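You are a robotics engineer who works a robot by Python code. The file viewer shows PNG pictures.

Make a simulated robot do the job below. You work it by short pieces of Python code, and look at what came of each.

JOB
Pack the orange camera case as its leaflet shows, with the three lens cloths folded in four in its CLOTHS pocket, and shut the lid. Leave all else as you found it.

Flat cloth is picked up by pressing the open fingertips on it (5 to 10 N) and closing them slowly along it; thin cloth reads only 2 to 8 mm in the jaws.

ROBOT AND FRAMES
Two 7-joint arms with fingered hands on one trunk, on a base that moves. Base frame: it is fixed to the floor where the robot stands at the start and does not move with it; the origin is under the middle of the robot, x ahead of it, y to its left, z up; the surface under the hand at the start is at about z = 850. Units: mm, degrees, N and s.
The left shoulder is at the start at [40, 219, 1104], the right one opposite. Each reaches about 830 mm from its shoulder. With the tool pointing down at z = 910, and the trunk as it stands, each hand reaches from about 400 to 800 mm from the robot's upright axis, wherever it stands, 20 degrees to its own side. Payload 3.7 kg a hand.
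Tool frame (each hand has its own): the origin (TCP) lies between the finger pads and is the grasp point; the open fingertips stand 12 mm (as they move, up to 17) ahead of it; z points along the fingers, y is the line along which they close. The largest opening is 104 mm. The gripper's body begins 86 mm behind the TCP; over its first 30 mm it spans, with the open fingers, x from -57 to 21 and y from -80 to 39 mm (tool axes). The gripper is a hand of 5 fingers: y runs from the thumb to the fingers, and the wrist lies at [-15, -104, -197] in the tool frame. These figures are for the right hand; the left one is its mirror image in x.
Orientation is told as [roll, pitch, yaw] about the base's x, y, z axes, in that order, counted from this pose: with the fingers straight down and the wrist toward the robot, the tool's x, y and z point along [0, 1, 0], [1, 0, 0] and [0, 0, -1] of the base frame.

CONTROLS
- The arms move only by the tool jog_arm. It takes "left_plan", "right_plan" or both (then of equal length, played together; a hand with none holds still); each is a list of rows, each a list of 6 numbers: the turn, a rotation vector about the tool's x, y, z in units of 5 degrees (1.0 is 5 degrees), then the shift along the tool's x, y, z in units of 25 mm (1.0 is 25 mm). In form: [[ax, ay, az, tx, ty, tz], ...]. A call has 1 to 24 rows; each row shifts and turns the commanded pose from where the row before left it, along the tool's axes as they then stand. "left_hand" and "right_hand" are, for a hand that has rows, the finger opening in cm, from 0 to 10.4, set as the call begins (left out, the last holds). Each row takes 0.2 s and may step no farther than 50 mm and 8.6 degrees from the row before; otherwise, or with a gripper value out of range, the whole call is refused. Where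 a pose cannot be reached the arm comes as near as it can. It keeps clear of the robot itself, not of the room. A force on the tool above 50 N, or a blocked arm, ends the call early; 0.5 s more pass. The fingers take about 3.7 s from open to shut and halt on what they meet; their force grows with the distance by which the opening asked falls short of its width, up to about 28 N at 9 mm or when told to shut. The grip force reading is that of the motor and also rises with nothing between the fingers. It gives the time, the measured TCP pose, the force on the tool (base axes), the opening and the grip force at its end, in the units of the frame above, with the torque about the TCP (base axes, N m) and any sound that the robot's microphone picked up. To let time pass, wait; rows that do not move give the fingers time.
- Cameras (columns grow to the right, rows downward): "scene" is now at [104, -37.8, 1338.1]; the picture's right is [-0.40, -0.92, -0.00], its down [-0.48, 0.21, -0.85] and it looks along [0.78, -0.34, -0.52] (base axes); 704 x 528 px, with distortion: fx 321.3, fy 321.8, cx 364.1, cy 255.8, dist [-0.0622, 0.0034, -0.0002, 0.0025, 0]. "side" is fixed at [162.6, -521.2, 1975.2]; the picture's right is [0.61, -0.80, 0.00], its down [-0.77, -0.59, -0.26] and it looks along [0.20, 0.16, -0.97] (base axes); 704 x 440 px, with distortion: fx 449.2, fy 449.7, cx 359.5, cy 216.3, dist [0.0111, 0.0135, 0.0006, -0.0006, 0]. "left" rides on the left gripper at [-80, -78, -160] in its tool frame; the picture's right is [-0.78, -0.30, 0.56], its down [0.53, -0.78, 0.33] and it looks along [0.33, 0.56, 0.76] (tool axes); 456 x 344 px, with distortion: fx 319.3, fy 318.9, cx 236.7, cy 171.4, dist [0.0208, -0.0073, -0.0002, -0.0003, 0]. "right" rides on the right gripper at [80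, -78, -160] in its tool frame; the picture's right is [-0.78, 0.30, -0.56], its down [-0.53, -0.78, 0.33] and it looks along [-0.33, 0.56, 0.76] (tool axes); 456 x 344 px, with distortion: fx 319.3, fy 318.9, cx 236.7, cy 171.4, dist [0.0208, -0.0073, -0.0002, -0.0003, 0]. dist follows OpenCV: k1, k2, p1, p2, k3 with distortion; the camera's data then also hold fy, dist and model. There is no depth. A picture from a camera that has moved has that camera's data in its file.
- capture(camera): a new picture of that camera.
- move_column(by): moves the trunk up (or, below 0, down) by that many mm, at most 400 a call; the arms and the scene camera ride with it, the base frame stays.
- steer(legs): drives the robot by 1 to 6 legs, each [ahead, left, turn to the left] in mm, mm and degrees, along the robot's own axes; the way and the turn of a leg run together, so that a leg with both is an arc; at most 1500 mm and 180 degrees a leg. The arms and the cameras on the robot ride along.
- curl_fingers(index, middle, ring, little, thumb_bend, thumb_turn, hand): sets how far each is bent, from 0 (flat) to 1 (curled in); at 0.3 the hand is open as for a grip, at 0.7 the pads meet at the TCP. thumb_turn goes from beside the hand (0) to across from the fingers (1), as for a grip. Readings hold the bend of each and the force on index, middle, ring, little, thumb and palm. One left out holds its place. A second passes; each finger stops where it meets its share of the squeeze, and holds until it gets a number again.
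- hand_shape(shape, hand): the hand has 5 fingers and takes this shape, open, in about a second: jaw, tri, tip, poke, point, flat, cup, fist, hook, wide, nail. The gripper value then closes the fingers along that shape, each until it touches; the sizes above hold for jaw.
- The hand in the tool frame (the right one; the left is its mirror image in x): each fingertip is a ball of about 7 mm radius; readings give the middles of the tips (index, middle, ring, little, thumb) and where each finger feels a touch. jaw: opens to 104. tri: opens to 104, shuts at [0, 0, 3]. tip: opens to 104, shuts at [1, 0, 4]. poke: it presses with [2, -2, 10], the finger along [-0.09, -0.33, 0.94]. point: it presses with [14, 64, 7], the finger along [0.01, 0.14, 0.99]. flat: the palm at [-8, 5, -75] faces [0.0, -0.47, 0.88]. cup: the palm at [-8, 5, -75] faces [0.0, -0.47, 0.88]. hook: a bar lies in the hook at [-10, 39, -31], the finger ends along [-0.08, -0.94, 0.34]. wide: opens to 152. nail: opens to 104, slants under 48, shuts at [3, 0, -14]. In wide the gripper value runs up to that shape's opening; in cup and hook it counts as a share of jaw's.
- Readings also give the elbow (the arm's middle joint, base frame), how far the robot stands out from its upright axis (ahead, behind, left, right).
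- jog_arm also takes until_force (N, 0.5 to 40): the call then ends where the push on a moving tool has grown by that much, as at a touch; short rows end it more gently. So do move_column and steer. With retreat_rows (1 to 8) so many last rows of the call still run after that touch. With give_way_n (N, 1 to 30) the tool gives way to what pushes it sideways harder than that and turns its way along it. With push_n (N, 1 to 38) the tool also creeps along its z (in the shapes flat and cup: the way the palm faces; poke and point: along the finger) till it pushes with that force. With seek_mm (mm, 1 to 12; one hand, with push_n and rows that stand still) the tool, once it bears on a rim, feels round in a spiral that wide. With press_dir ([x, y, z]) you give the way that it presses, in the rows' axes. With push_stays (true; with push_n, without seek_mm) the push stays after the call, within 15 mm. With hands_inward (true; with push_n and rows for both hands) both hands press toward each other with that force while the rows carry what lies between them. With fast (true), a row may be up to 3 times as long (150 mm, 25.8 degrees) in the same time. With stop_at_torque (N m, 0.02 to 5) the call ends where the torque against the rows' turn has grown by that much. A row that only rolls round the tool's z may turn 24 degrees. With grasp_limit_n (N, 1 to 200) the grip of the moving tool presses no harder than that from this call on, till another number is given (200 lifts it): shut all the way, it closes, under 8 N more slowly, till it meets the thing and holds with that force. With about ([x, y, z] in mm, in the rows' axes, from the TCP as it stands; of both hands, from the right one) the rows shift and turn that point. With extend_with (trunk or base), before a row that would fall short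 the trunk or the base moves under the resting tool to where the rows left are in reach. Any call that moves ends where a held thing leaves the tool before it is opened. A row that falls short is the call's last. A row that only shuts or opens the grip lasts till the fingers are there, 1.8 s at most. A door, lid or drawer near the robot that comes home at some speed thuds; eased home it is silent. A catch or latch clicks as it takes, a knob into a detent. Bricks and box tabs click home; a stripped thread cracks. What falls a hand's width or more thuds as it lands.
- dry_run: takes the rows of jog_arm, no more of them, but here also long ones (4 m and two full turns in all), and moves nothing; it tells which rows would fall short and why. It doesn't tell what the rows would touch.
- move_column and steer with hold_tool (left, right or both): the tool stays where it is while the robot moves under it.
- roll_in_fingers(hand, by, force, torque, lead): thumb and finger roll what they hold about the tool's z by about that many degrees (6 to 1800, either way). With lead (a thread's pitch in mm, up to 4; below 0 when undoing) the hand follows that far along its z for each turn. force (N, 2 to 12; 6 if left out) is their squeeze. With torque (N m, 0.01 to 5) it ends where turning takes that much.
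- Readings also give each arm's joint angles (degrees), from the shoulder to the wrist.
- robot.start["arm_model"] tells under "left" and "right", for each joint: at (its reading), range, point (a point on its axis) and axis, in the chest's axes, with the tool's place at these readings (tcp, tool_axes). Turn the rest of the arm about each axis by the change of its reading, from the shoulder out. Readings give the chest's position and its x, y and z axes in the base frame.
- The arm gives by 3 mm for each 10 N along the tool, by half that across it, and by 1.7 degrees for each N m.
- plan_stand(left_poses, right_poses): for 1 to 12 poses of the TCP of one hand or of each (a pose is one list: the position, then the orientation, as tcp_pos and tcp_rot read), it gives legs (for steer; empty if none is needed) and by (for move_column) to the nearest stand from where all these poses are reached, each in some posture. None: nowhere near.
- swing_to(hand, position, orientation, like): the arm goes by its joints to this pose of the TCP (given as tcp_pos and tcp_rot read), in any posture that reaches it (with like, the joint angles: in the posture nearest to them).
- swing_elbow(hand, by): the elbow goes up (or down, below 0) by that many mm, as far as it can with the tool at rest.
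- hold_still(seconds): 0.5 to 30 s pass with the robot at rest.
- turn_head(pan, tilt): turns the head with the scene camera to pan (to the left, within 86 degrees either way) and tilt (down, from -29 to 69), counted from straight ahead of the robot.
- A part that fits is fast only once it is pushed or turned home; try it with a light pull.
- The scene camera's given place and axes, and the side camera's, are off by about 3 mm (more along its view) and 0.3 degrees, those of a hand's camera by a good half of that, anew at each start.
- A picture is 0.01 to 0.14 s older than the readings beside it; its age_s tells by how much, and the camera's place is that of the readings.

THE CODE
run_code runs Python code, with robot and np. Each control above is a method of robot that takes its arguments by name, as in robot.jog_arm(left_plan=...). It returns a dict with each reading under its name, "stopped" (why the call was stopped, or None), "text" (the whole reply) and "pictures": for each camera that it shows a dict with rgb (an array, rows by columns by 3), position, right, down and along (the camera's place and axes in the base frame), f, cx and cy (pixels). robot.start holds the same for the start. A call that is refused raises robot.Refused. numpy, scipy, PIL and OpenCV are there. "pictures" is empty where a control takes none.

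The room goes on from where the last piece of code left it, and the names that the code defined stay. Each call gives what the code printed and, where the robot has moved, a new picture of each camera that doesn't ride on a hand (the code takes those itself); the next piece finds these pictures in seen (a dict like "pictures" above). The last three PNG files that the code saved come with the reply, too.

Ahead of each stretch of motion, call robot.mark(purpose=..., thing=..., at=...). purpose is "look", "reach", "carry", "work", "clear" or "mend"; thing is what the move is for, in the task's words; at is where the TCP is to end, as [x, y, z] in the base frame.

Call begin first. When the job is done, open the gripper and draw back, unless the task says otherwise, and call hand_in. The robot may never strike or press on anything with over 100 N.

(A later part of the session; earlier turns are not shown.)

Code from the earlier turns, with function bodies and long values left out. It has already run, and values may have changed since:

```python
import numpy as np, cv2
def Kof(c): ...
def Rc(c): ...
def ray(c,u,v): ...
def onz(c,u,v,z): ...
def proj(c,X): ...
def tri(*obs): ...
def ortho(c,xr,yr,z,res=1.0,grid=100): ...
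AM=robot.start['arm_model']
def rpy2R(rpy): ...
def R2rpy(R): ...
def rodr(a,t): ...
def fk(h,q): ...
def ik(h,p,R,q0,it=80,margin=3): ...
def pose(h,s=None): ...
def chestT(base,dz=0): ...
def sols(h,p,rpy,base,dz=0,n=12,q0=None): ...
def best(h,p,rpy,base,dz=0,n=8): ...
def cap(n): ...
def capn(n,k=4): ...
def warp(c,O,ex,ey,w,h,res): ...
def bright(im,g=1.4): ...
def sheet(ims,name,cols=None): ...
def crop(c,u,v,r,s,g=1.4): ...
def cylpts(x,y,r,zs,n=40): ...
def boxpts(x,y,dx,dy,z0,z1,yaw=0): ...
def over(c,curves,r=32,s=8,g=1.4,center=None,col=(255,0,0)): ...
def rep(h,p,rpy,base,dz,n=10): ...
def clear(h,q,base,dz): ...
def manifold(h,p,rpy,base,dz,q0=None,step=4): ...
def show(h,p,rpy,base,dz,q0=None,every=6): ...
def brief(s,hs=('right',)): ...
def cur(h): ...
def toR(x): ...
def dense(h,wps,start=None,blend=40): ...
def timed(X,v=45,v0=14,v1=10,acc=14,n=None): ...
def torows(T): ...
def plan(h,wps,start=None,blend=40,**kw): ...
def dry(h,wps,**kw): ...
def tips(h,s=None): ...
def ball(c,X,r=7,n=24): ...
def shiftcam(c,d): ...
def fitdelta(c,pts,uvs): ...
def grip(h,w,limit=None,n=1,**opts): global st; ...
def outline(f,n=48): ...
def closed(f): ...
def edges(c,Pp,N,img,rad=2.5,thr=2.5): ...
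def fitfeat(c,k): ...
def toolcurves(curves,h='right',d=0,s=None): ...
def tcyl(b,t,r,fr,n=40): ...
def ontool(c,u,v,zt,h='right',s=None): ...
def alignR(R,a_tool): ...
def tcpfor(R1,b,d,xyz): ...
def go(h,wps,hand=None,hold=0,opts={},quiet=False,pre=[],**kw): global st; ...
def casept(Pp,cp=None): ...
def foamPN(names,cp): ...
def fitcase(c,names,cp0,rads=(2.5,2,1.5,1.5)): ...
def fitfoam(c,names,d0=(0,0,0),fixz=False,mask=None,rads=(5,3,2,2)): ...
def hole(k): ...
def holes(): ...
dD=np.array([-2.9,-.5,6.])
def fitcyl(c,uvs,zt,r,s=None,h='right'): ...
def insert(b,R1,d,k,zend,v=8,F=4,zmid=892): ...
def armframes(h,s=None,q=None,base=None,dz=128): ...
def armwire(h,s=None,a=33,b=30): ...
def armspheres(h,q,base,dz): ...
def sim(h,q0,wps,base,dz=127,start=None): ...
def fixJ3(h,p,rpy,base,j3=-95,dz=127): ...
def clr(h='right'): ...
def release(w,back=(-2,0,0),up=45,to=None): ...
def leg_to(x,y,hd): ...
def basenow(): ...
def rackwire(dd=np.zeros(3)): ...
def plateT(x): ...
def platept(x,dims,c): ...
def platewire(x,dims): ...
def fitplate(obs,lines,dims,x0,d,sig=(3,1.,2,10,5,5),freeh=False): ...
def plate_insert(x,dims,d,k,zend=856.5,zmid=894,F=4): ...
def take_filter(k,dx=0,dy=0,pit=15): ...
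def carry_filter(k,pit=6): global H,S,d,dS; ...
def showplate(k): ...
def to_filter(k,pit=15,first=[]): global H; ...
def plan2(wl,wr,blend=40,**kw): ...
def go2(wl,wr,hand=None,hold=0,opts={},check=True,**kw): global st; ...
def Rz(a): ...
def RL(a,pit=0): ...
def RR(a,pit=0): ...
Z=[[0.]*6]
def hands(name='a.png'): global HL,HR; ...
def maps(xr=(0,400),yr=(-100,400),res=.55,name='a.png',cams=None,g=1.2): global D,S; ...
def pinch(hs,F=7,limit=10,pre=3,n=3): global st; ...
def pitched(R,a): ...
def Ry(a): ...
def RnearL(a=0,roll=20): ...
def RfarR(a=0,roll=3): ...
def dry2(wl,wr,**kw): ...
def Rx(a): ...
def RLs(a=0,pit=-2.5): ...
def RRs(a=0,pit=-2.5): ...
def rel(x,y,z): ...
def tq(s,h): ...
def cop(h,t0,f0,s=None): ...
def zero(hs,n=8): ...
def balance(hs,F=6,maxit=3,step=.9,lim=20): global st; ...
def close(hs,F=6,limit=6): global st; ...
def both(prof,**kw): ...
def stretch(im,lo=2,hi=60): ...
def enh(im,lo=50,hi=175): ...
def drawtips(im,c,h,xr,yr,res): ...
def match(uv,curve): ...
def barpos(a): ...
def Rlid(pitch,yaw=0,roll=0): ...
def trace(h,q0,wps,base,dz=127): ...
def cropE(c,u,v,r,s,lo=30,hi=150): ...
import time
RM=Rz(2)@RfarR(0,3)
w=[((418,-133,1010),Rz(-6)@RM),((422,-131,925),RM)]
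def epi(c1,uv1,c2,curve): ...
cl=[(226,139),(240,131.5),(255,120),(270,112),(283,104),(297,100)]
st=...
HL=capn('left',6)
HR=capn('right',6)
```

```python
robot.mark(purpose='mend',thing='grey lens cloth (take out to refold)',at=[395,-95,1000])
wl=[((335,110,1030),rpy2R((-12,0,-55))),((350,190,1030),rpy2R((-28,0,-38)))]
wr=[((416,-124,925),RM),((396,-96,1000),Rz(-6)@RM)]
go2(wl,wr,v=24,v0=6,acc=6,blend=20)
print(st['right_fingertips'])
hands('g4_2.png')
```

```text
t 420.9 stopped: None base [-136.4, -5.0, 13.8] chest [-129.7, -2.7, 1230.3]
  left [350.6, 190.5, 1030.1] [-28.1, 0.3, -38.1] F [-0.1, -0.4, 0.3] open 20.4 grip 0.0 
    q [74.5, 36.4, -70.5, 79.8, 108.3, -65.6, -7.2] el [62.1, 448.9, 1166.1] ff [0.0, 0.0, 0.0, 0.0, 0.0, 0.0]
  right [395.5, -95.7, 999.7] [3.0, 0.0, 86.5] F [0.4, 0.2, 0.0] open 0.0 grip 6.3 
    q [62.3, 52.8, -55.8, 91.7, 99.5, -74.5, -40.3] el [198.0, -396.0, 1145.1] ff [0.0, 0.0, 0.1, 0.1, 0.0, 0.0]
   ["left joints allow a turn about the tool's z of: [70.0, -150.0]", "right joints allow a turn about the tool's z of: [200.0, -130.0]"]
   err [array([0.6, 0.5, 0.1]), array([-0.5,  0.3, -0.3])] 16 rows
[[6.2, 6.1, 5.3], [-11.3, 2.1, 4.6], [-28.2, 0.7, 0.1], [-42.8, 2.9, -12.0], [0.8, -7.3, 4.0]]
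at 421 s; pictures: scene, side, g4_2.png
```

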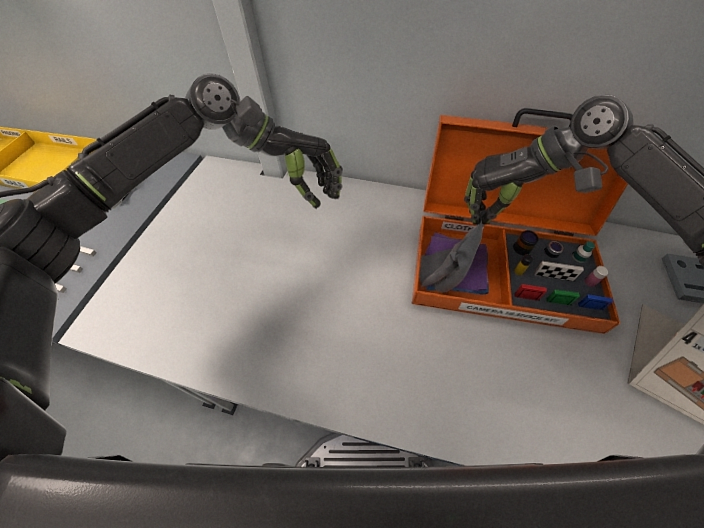

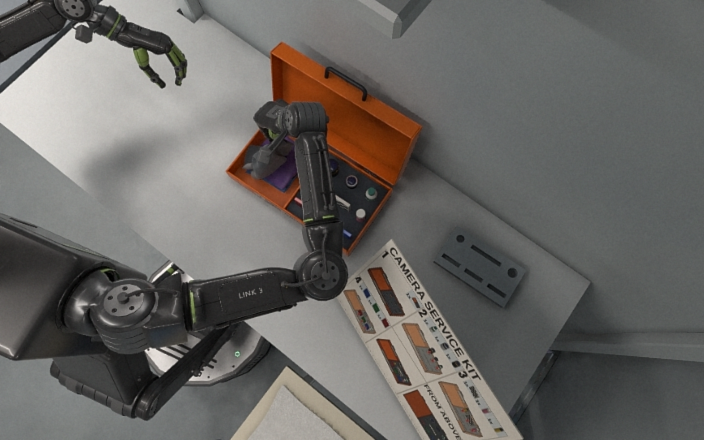

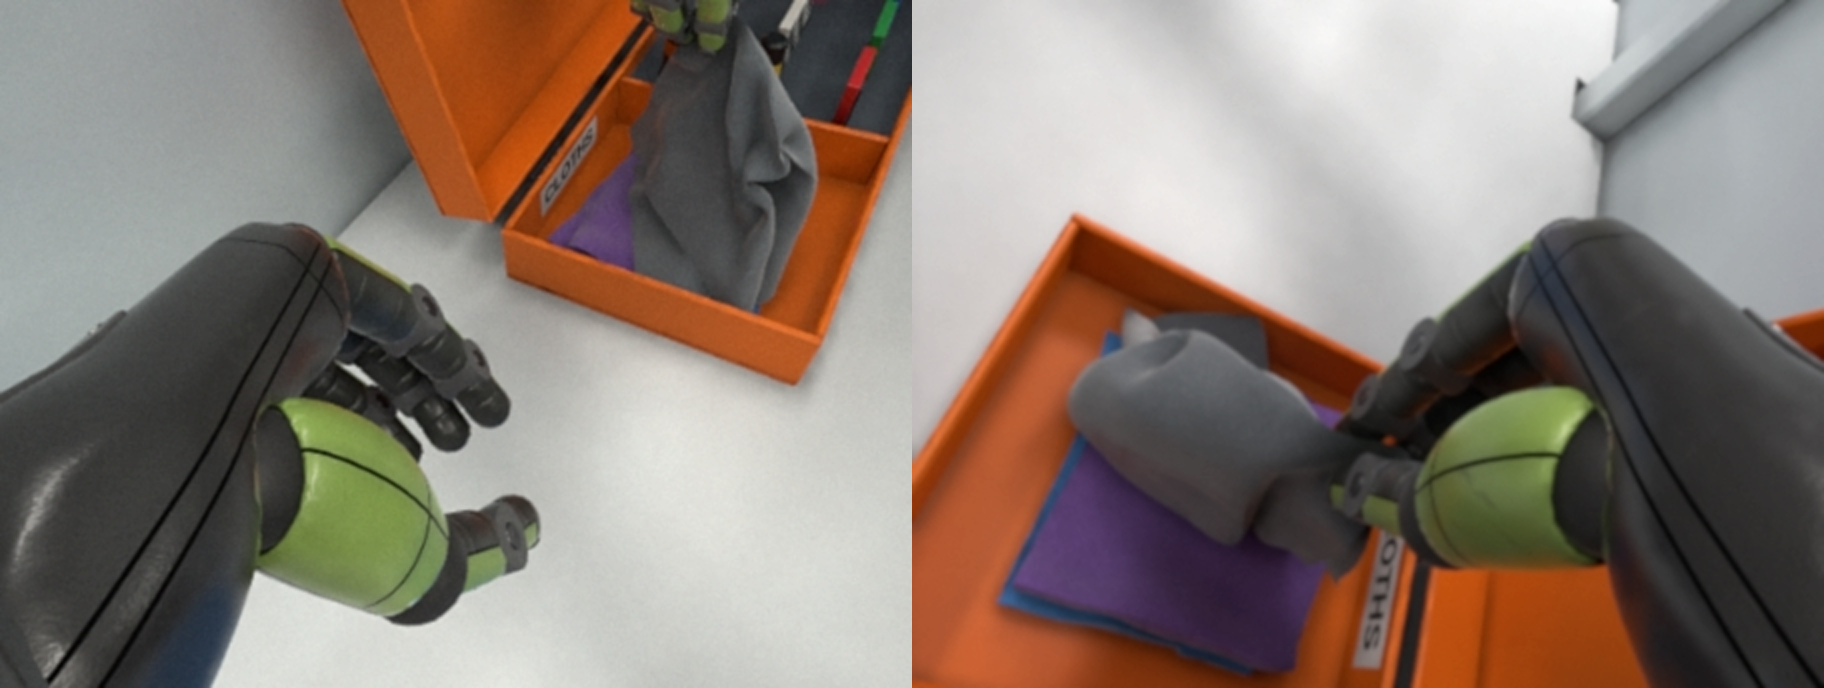

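```python
robot.mark(purpose='mend',thing='grey lens cloth (let it hang out)',at=[400,190,1215])
RG=rpy2R((-62,0,-5))
wl=[((360,290,1030),rpy2R((-42,0,-22))),((375,370,1020),RG)]
wr=[((372,-62,1090),rpy2R((2,0,72))),((365,-35,1200),rpy2R((0,0,50))),((385,90,1220),rpy2R((0,0,32))),((400,190,1215),rpy2R((0,0,25)))]
dry2(wl,wr,v=28,blend=35)
go2(wl,wr,hand=(4.0,None),v=28,v0=10,v1=6,acc=8,blend=35)
print(st['right_fingertips'])
hands('g4_3.png')
```

```text
17 every row is in reach
left fingertips at the last pose, as now bent (base frame): [[393.0, 362.0, 1024.0], [393.0, 370.0, 1009.0], [394.0, 381.0, 996.0], [398.0, 398.0, 988.0], [356.0, 369.0, 1019.0]]
right fingertips at the last pose, as now bent (base frame): [[404.0, 198.0, 1210.0], [407.0, 181.0, 1210.0], [413.0, 164.0, 1215.0], [421.0, 152.0, 1227.0], [394.0, 188.0, 1211.0]]
t 425.6 stopped: None base [-136.4, -5.0, 13.8] chest [-129.8, -0.2, 1230.1]
  left [375.8, 369.4, 1020.6] [-62.0, -0.3, -5.4] F [0.1, 0.0, 0.2] open 38.4 grip 0.1 
    q [60.2, 45.5, -55.1, 53.1, 133.7, -67.5, -11.8] el [3.0, 477.9, 1123.9] ff [0.0, 0.1, 0.0, 0.0, 0.0, 0.0]
  right [401.2, 189.7, 1215.5] [-0.1, -0.3, 24.8] F [-0.1, -0.1, 0.2] open 0.0 grip 6.0 
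    q [101.4, 4.6, -70.5, 71.9, 63.3, -91.1, 52.6] el [260.9, -138.2, 1300.0] ff [0.0, 0.0, 0.0, 0.0, 0.1, 0.0]
   ["left joints allow a turn about the tool's z of: [30.0, -100.0]", "right joints allow a turn about the tool's z of: [60.0, -80.0]"]
   err [array([ 0.8, -0.6,  0.6]), array([ 1.2, -0.3,  0.5])] 18 rows
[[6.2, 6.1, 5.3], [-11.3, 2.1, 4.6], [-28.2, 0.7, 0.1], [-42.8, 2.9, -12.0], [0.8, -7.3, 4.0]]
at 426 s; pictures: scene, side, g4_3.png
```

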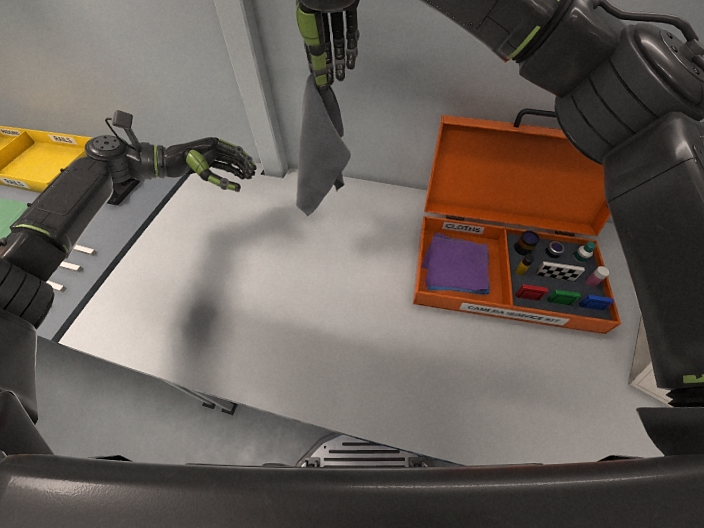

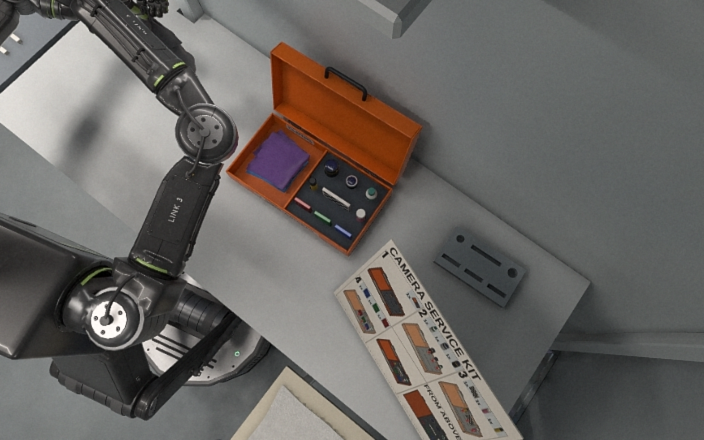

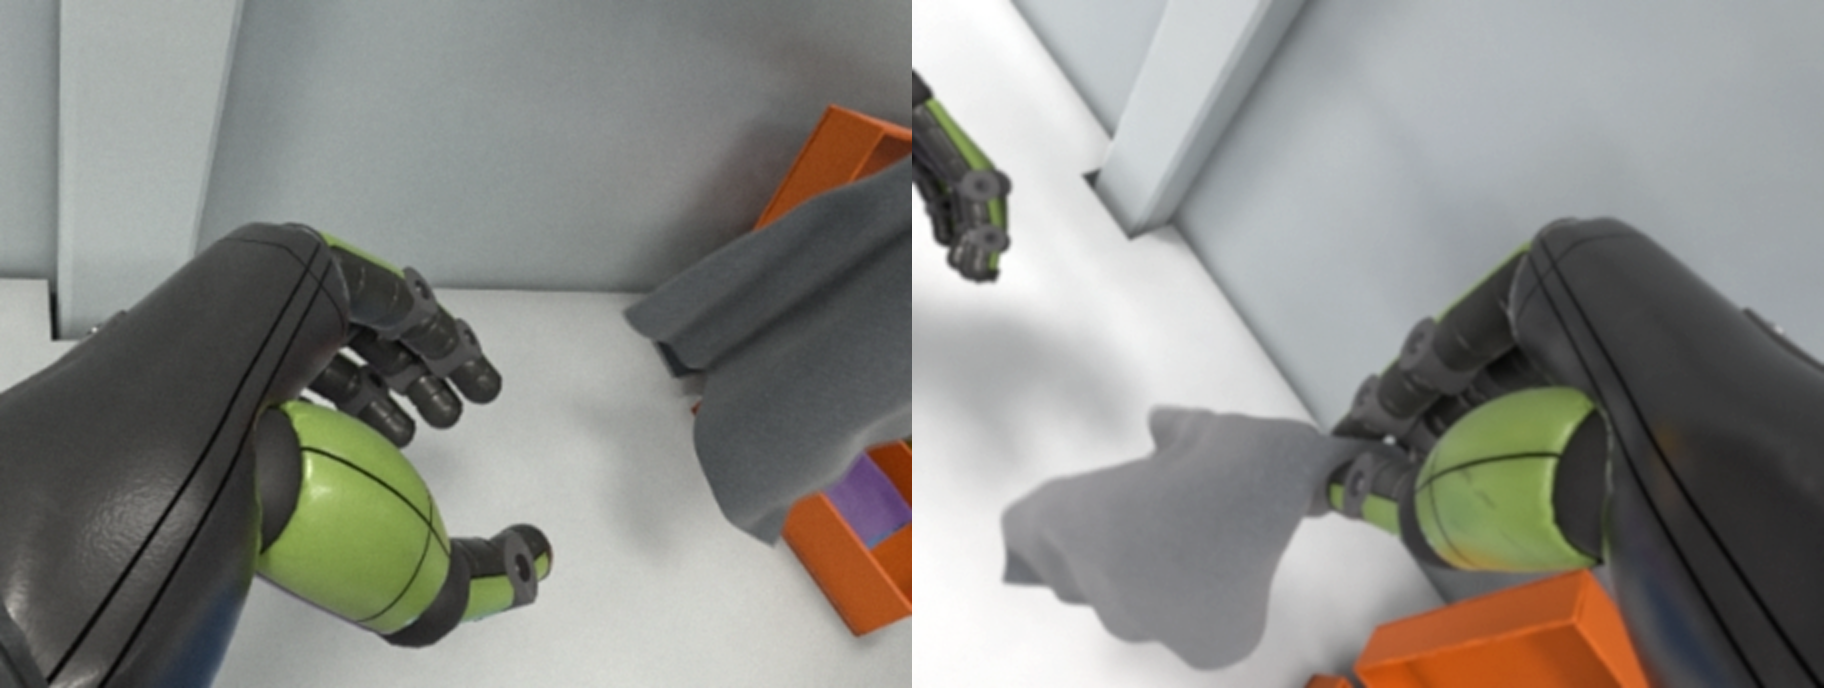

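```python
HL=capn('left',6);HR=capn('right',6);S=capn('scene',8);D=capn('side',8);Dd=shiftcam(D,dD)
sheet([cropE(S,325,145,80,6,30,140),cropE(HL,376,190,80,6,30,150)],'g4_4.png')
sheet([cropE(HR,125,265,85,5,50,180)],'g4_5.png')
sheet([cropE(S,458,265,40,11,15,125),cropE(D,277,161,40,11,15,125)],'g4_6.png')
```

```text
at 429 s; pictures: g4_4.png, g4_5.png, g4_6.png
```

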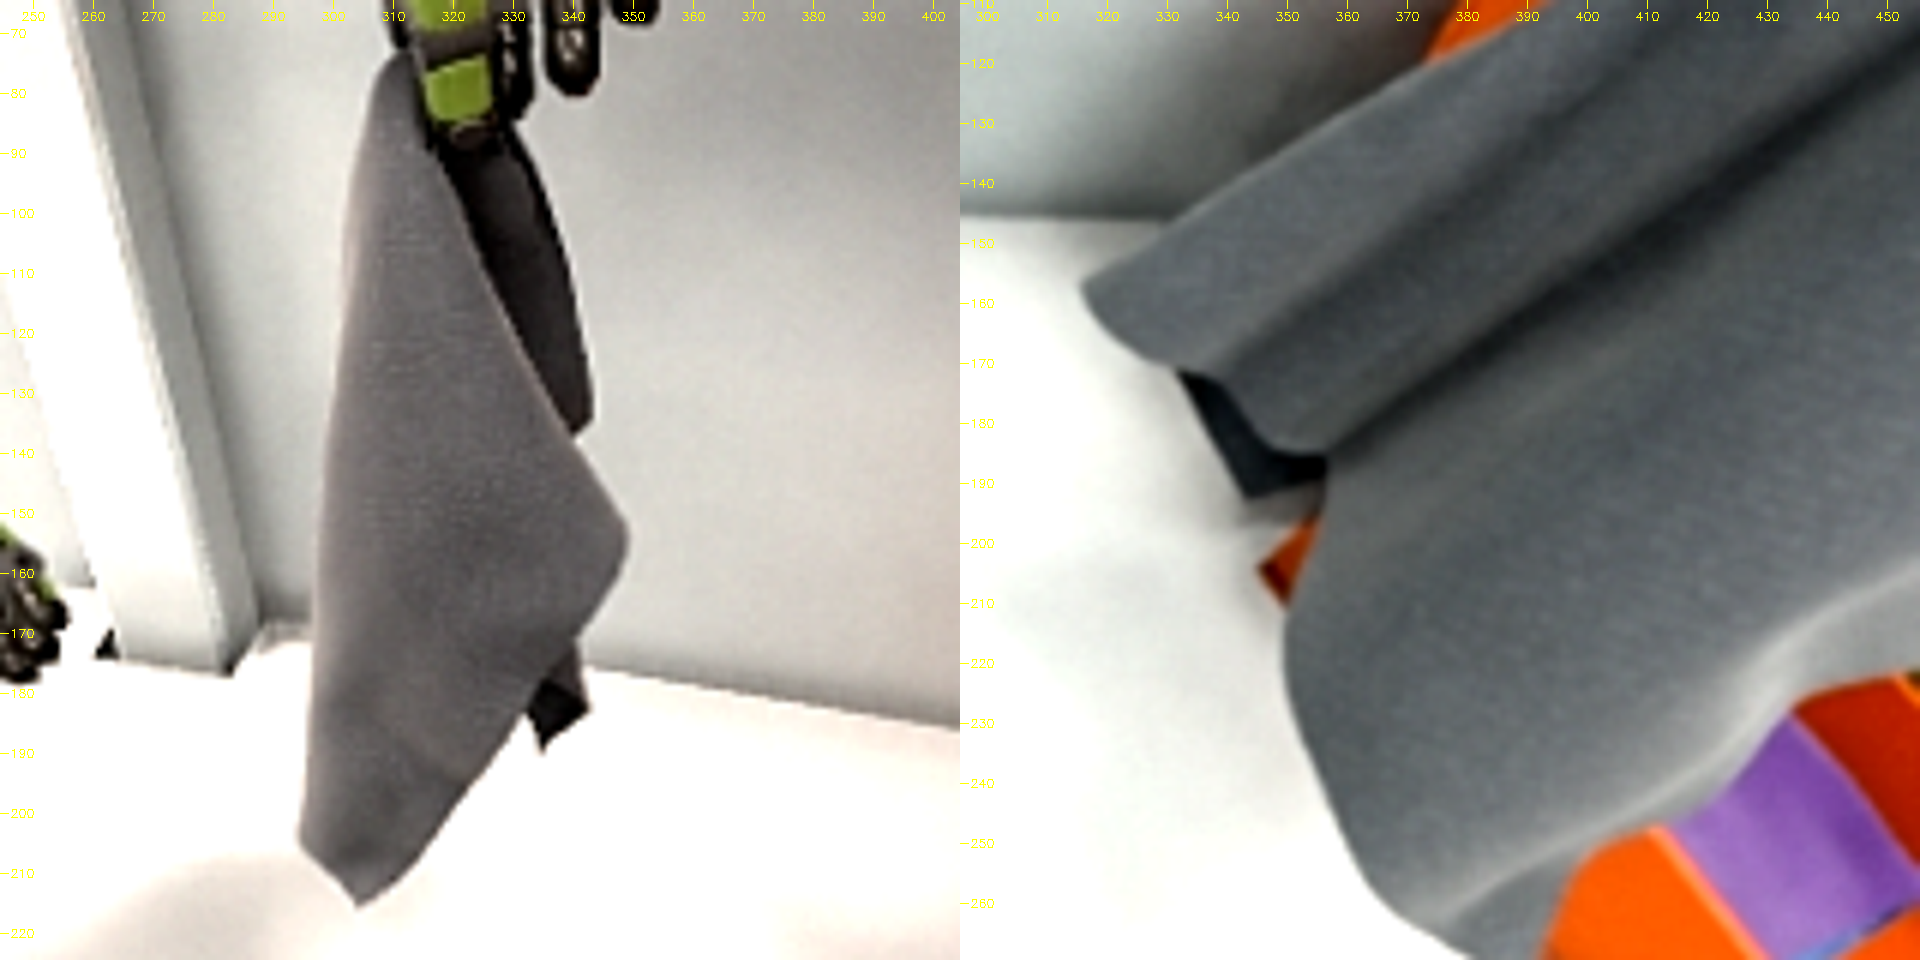

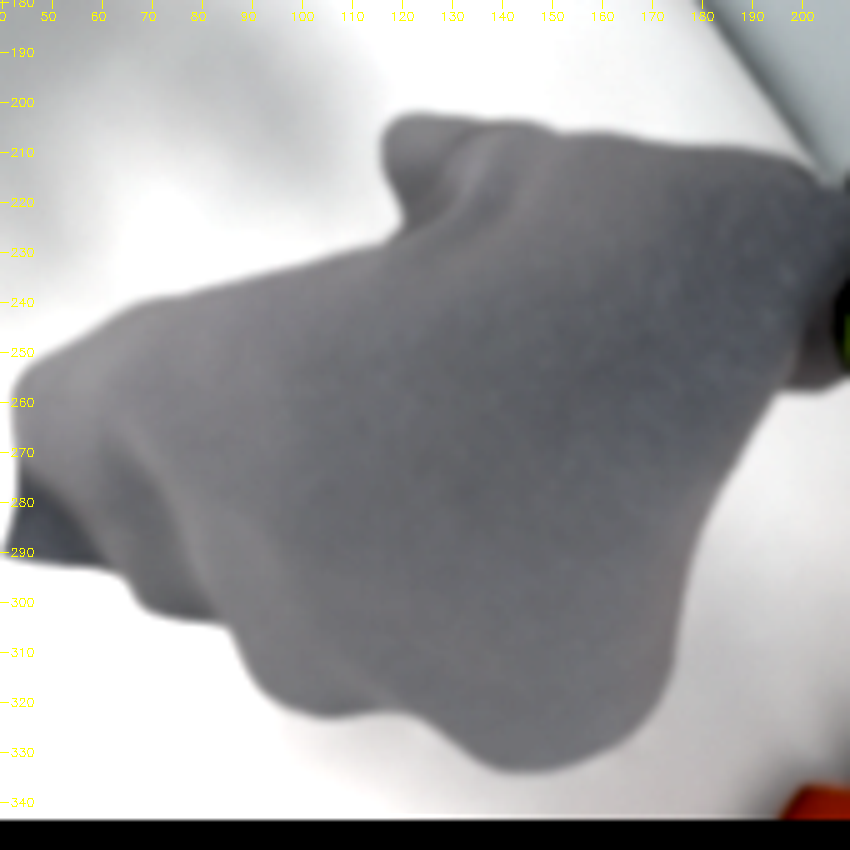

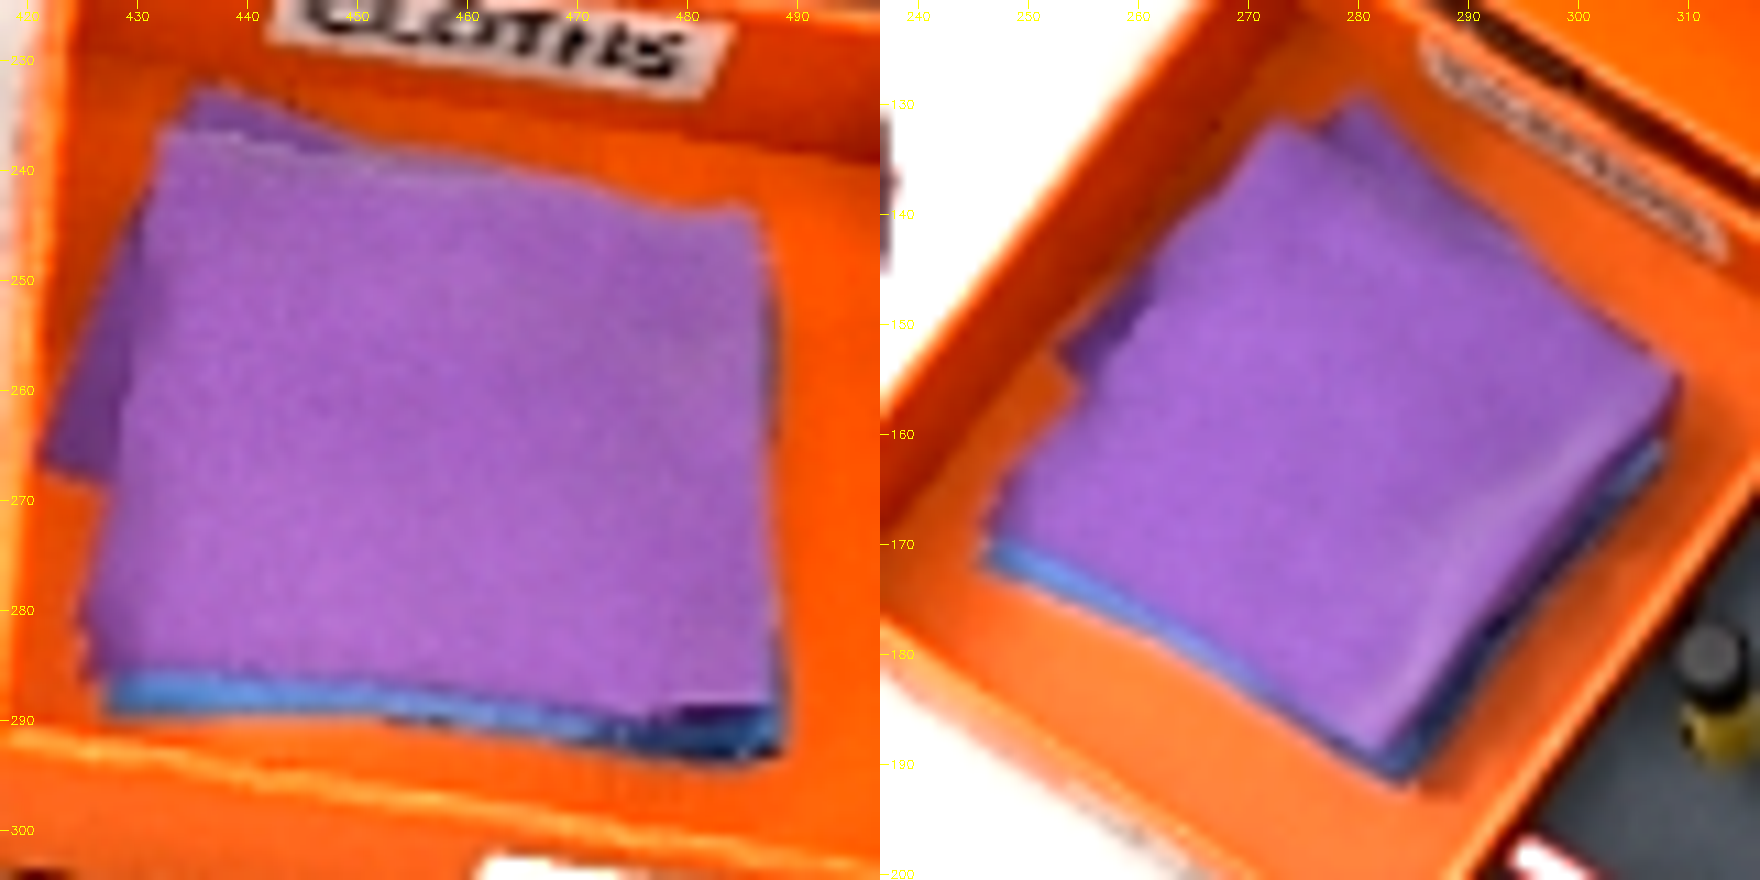

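```python
sheet([cropE(HL,385,245,50,9,30,150),cropE(S,312,195,30,15,40,130)],'g4_7.png')
print('tip',tri((S,304.3,215.5),(HR,41,291),(HL,387,272.5)))
print('tipB',tri((S,335,190),(HL,344,192.5)))
print('left knee',tri((S,294.6,204),(HR,43,257),(HL,366,260)))
print('right1',tri((S,312,209),(HR,69,301)))
print('right2',tri((S,349,155),(HR,146,334)))
print(st['left_fingertips'],tips('left'))
```

```text
tip (array([329.9, 225.4, 991.5]), [2.4, 3.3, 1.9])
tipB (array([420. , 196.5, 980.8]), [1.1, 1.1])
left knee (array([345.5, 250.6, 999.2]), [2.4, 2.0, 2.5])
right1 (array([ 334.9,  204.8, 1013.9]), [6.2, 6.2])
right2 (array([ 354.2,  148.9, 1120.2]), [6.1, 6.1])
[[-5.6, 27.1, 4.6], [10.9, 27.3, 4.0], [28.2, 27.0, 0.4], [43.2, 28.5, -12.7], [0.1, -28.5, 2.5]] [[ 402.1  360.2 1023.5]
 [ 403.2  368.4 1009.2]
 [ 404.   379.7  995.7]
 [ 407.3  398.1  988.6]
 [ 347.2  369.9 1019.2]]
at 429 s; pictures: g4_7.png
```

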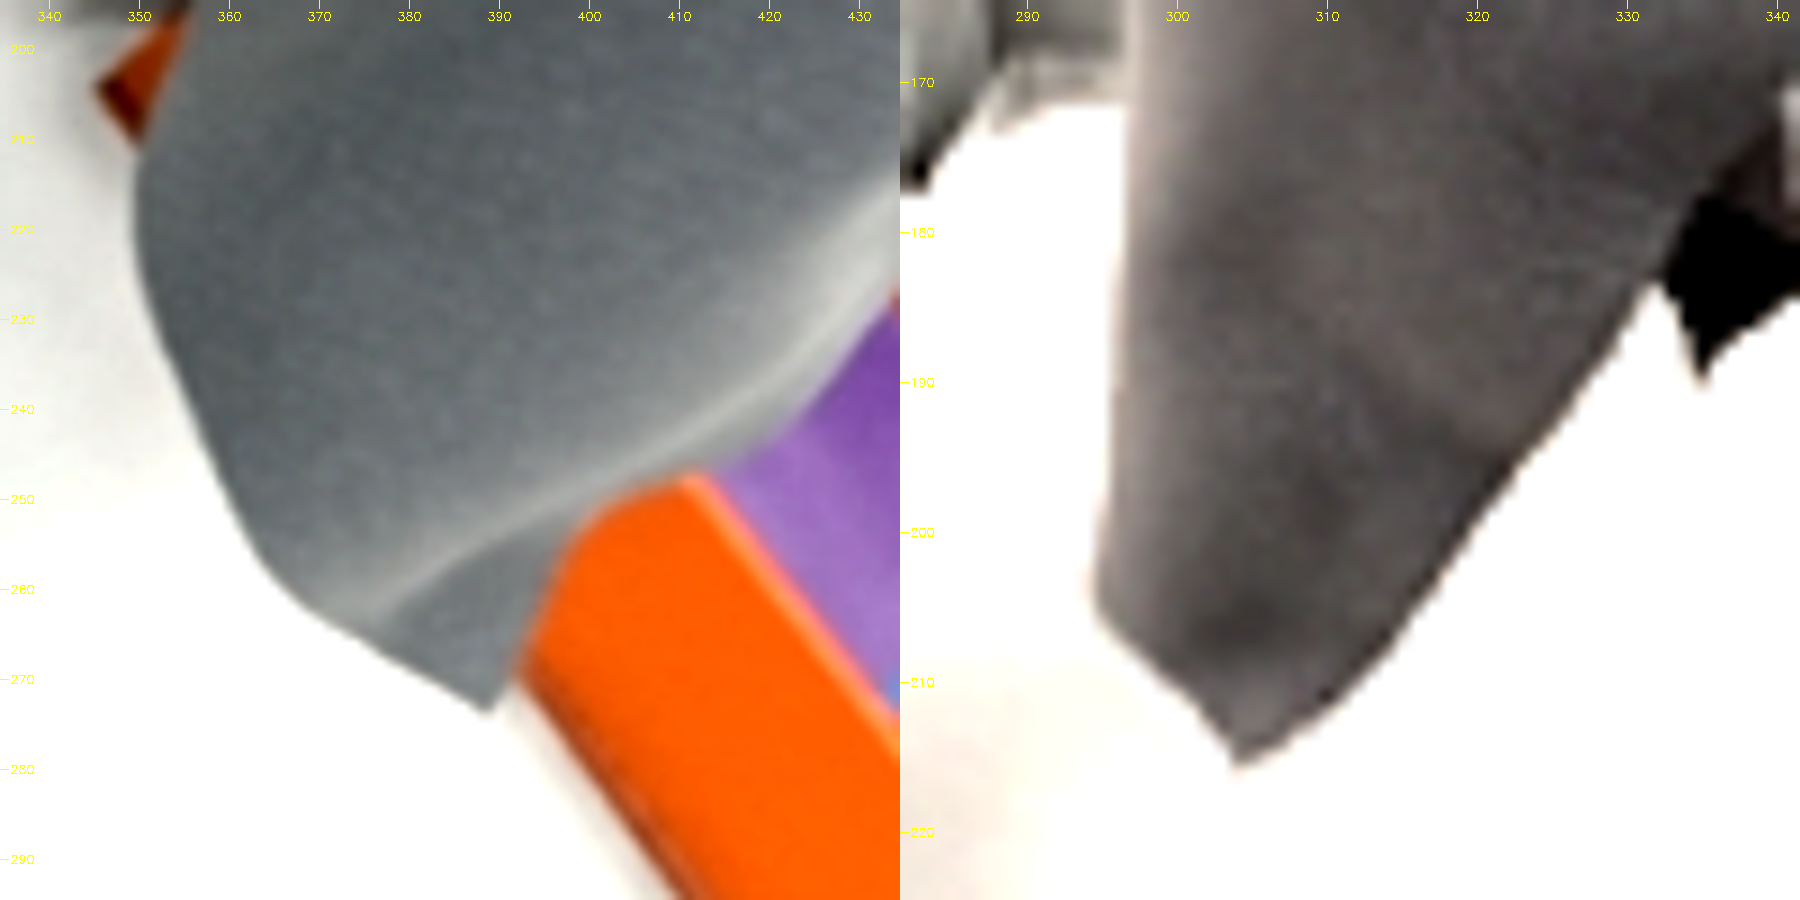

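```python
def RsideL(a,p):
    a=np.radians(a);p=np.radians(p);z=np.array([np.cos(p)*np.cos(a),np.cos(p)*np.sin(a),-np.sin(p)]);y=np.array([-np.sin(a),np.cos(a),0]);return np.c_[np.cross(y,z),y,z]
def RsideR(a,p):
    a=np.radians(a);p=np.radians(p);z=np.array([np.cos(p)*np.cos(a),np.cos(p)*np.sin(a),-np.sin(p)]);y=np.array([np.sin(a),-np.cos(a),0]);return np.c_[np.cross(y,z),y,z]
print(R2rpy(RsideL(-95,28)),R2rpy(RsideR(95,28)))
b0,dz0=basenow();pr,Rr=cur('right')
tipC=np.array([330,225,991.5])
for dy,pos in [(-50,(400,190,1215)),(-70,(400,170,1215)),(-90,(390,140,1215)),(-110,(390,140,1215))]:
    R2=Rz(dy)@Rr;o=trace('right',st['right_joint angles'],[(pos,R2)],b0,dz0)[-1];print('R',dy,*o)
    c=np.array(pos)+Rz(dy)@(tipC-pr);a=75+dy
    g=c+np.array([0,0,16])+8*RsideL(a,0)[:,2]
    o=trace('left',st['left_joint angles'],[(g-70*RsideL(a,18)[:,2],RsideL(a,18)),(g,RsideL(a,18))],b0,dz0)[-1];print('   L',c.round(),a,*o)
```

```text
[-62.   0.  -5.] [62.  0.  5.]
R -50 [ 106.  -12.  -77.   49.   57. -112.   90.] [327. 229.] 0.2 [ 223.  -47. 1321.] [ 298.  222. 1412.]
   L [381. 267. 991.] 25 [ 32.   1. -47.  90. 125. 105. -29.] [473. 226.] 0.0 [ 30. 257. 968.] [ 258.   95. 1054.]
R -70 [ 113.  -17.  -94.   37.   75. -114.  103.] [327. 221.] 0.1 [ 199.  -27. 1347.] [ 315.  234. 1412.]
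   L [409. 249. 991.] 5 [ 33.  12. -52.  98. 139.  92. -30.] [526. 214.] 0.3 [ 21. 314. 975.] [ 234.  129. 1054.]
R -90 [ 121.  -21. -125.   32.  110. -114.  116.] [327. 217.] 0.2 [ 174.  -15. 1372.] [ 332.  229. 1412.]
   L [425. 211. 991.] -15 [ 33.  18. -53. 103. 149.  74. -35.] [555. 195.] 0.3 [  7. 345. 979.] [ 220.  158. 1054.]
R -110 [ 124.  -22. -138.   32.  130. -114.  132.] [327. 220.] 24.1 [ 169.  -15. 1381.] [ 346.  217. 1411.]
   L [448. 195. 991.] -35 [ 41.  28. -60. 100. 163.  51. -33.] [607. 188.] 4.5 [  13.  402. 1020.] [ 235.  213. 1048.]
at 429 s; pictures: none, as the robot has not moved
```

```python
rgL=np.array(AM['left']['range'],float);rgR=np.array(AM['right']['range'],float)
def marg(q,rg): return np.minimum(q-rg[:,0],rg[:,1]-q).min()
res=[]
for x in (370,420,470):
  for y in (60,120,190):
    for z in (1185,1215):
      for dy in (-45,-60,-75):
        pos=(x,y,z);R2=Rz(dy)@Rr
        o=trace('right',st['right_joint angles'],[(pos,R2)],b0,dz0)[-1]
        c=np.array(pos)+Rz(dy)@(tipC-pr);a=65+dy
        g=c+np.array([0,0,16])+8*RsideL(a,0)[:,2]
        o2=trace('left',st['left_joint angles'],[(g-60*RsideL(a,20)[:,2],RsideL(a,20)),(g,RsideL(a,20))],b0,dz0)[-1]
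        res.append((min(marg(o[0],rgR),marg(o2[0],rgL))-o[2]-o2[2],pos,dy,o[0],o2[0],o2[3]))
res.sort(key=lambda r:-r[0])
for r in res[:12]: print(*r)
```

```text
7.9 (470, 120, 1185) -45 [ 101.    2.  -78.   58.   54. -104.   81.] [ 34. -15. -40.  67. 117.  92. -25.] [ 54. 174. 988.]
7.5 (420, 190, 1185) -45 [ 103.  -10.  -78.   52.   55. -107.   86.] [ 32.   4. -49.  88. 131. 100. -26.] [ 26. 272. 967.]
7.5 (420, 190, 1215) -45 [ 106.  -12.  -77.   47.   56. -107.   83.] [ 26.  -5. -36.  92. 118.  92. -38.] [ 11. 220. 954.]
6.4 (470, 190, 1185) -45 [104. -16. -79.  30.  53. -97.  75.] [ 35.  -4. -41.  74. 126.  90. -26.] [ 50. 233. 980.]
4.5 (470, 120, 1185) -60 [ 102.   -5.  -79.   46.   53. -110.   90.] [ 35.  -3. -48.  77. 132.  83. -28.] [ 51. 239. 981.]
4.4 (470, 120, 1215) -60 [ 106.   -7.  -78.   41.   54. -110.   86.] [ 28. -14. -31.  81. 119.  74. -41.] [ 31. 179. 970.]
3.5 (420, 190, 1185) -60 [ 104.  -18.  -79.   36.   54. -111.   93.] [ 31.  12. -49.  95. 140.  86. -30.] [  9. 317. 969.]
3.5 (470, 120, 1215) -45 [ 104.    0.  -77.   54.   55. -105.   78.] [ 33. -19. -34.  71. 111.  89. -31.] [ 51. 156. 990.]
2.9 (420, 120, 1185) -45 [ 101.    5.  -76.   72.   57. -112.   90.] [ 34.  -5. -55.  81. 128. 105. -23.] [ 44. 227. 975.]
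2.4000000000000004 (470, 120, 1185) -75 [ 104.  -15.  -80.   26.   52. -112.   94.] [ 31.  -1. -39.  82. 137.  64. -40.] [ 29. 250. 966.]
1.5999999999999999 (420, 120, 1215) -45 [ 104.    3.  -75.   68.   58. -113.   87.] [ 27. -12. -42.  85. 115.  98. -34.] [ 24. 183. 965.]
1.5 (420, 190, 1215) -60 [ 108.  -21.  -78.   29.   55. -110.   88.] [ 23.   2. -34.  98. 130.  78. -45.] [ -7. 255. 946.]
at 429 s; pictures: none, as the robot has not moved
```

```python
robot.mark(purpose='mend',thing='grey lens cloth (take a corner)',at=[392,265,1008])
wl=[((325,345,1030),RsideL(-55,24)),((300,285,1038),RsideL(-12,20)),((312,268,1036),RsideL(0,20))]
wr=[((420,190,1215),Rz(-42)@Rr)]
dry2(wl,wr,v=34,blend=35)
r=go2(wl,wr,hand=(4.2,None),v=34,v0=10,v1=6,acc=8,blend=35)
hands('g4_8.png')
```

```text
18 every row is in reach
left fingertips at the last pose, as now bent (base frame): [[318.0, 295.0, 1040.0], [312.0, 295.0, 1024.0], [302.0, 295.0, 1010.0], [286.0, 297.0, 1000.0], [315.0, 240.0, 1035.0]]
right fingertips at the last pose, as now bent (base frame): [[427.0, 194.0, 1210.0], [419.0, 179.0, 1210.0], [412.0, 163.0, 1215.0], [409.0, 149.0, 1227.0], [414.0, 193.0, 1211.0]]
t 434.6 stopped: None base [-136.4, -5.0, 13.8] chest [-131.1, -1.5, 1230.2]
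  left [312.4, 268.2, 1035.2] [-70.0, 0.1, 90.4] F [0.3, 0.3, 0.1] open 40.4 grip 0.1 
    q [7.7, 7.0, -32.1, 127.1, -48.8, -81.7, 122.8] el [-97.0, 261.0, 919.9] ff [0.0, 0.1, 0.1, 0.1, 0.0, 0.1]
  right [419.6, 190.0, 1215.0] [-0.5, 0.0, -17.3] F [0.1, -0.4, 0.2] open 0.0 grip 6.5 
    q [110.6, -10.4, -85.9, 47.7, 67.0, -102.3, 83.0] el [219.1, -62.1, 1340.0] ff [0.1, 0.0, 0.0, 0.1, 0.0, 0.0]
   ["left joints allow a turn about the tool's z of: [360.0, -30.0]", "right joints allow a turn about the tool's z of: [10.0, -120.0]"]
   err [array([ 0.4,  0.2, -0.8]), array([-0.4,  0. ,  0. ])] 19 rows
at 435 s; pictures: scene, side, g4_8.png
```

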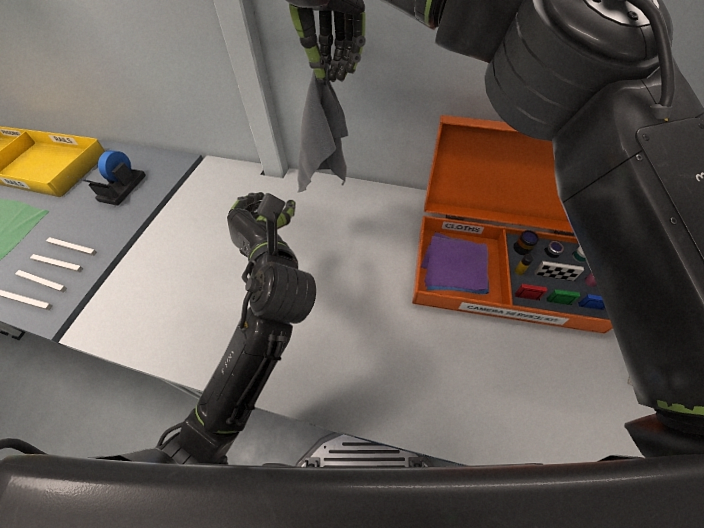

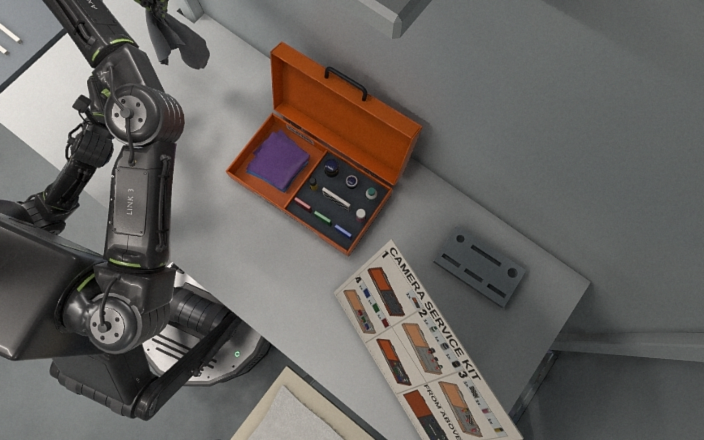

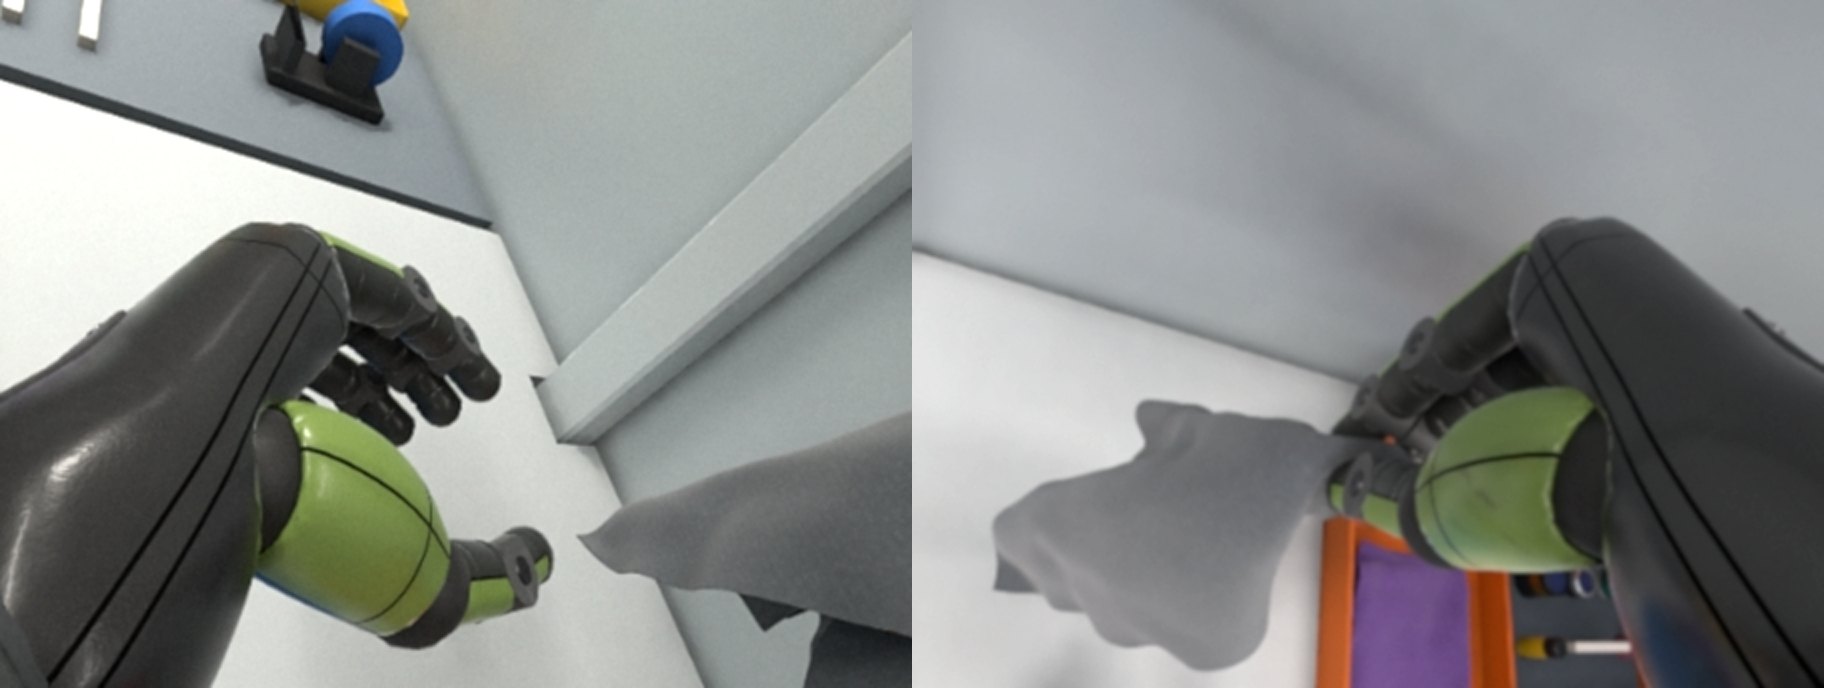

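```python
time.sleep(2.5)
HL=capn('left',6);HR=capn('right',6);S=capn('scene',8);D=capn('side',8);Dd=shiftcam(D,dD)
sheet([cropE(S,305,175,45,10,30,150),cropE(HL,330,265,75,6,40,170)],'g4_9.png')
sheet([cropE(HR,85,280,60,7,50,180),cropE(D,180,40,40,10,30,150)],'g4_10.png')
print(tips('left'))
```

```text
[[ 318.2  296.1 1040.2]
 [ 311.7  296.3 1023. ]
 [ 302.6  296.3 1009.7]
 [ 286.6  298.8  998.9]
 [ 315.2  239.5 1033.3]]
at 435 s; pictures: g4_9.png, g4_10.png
```

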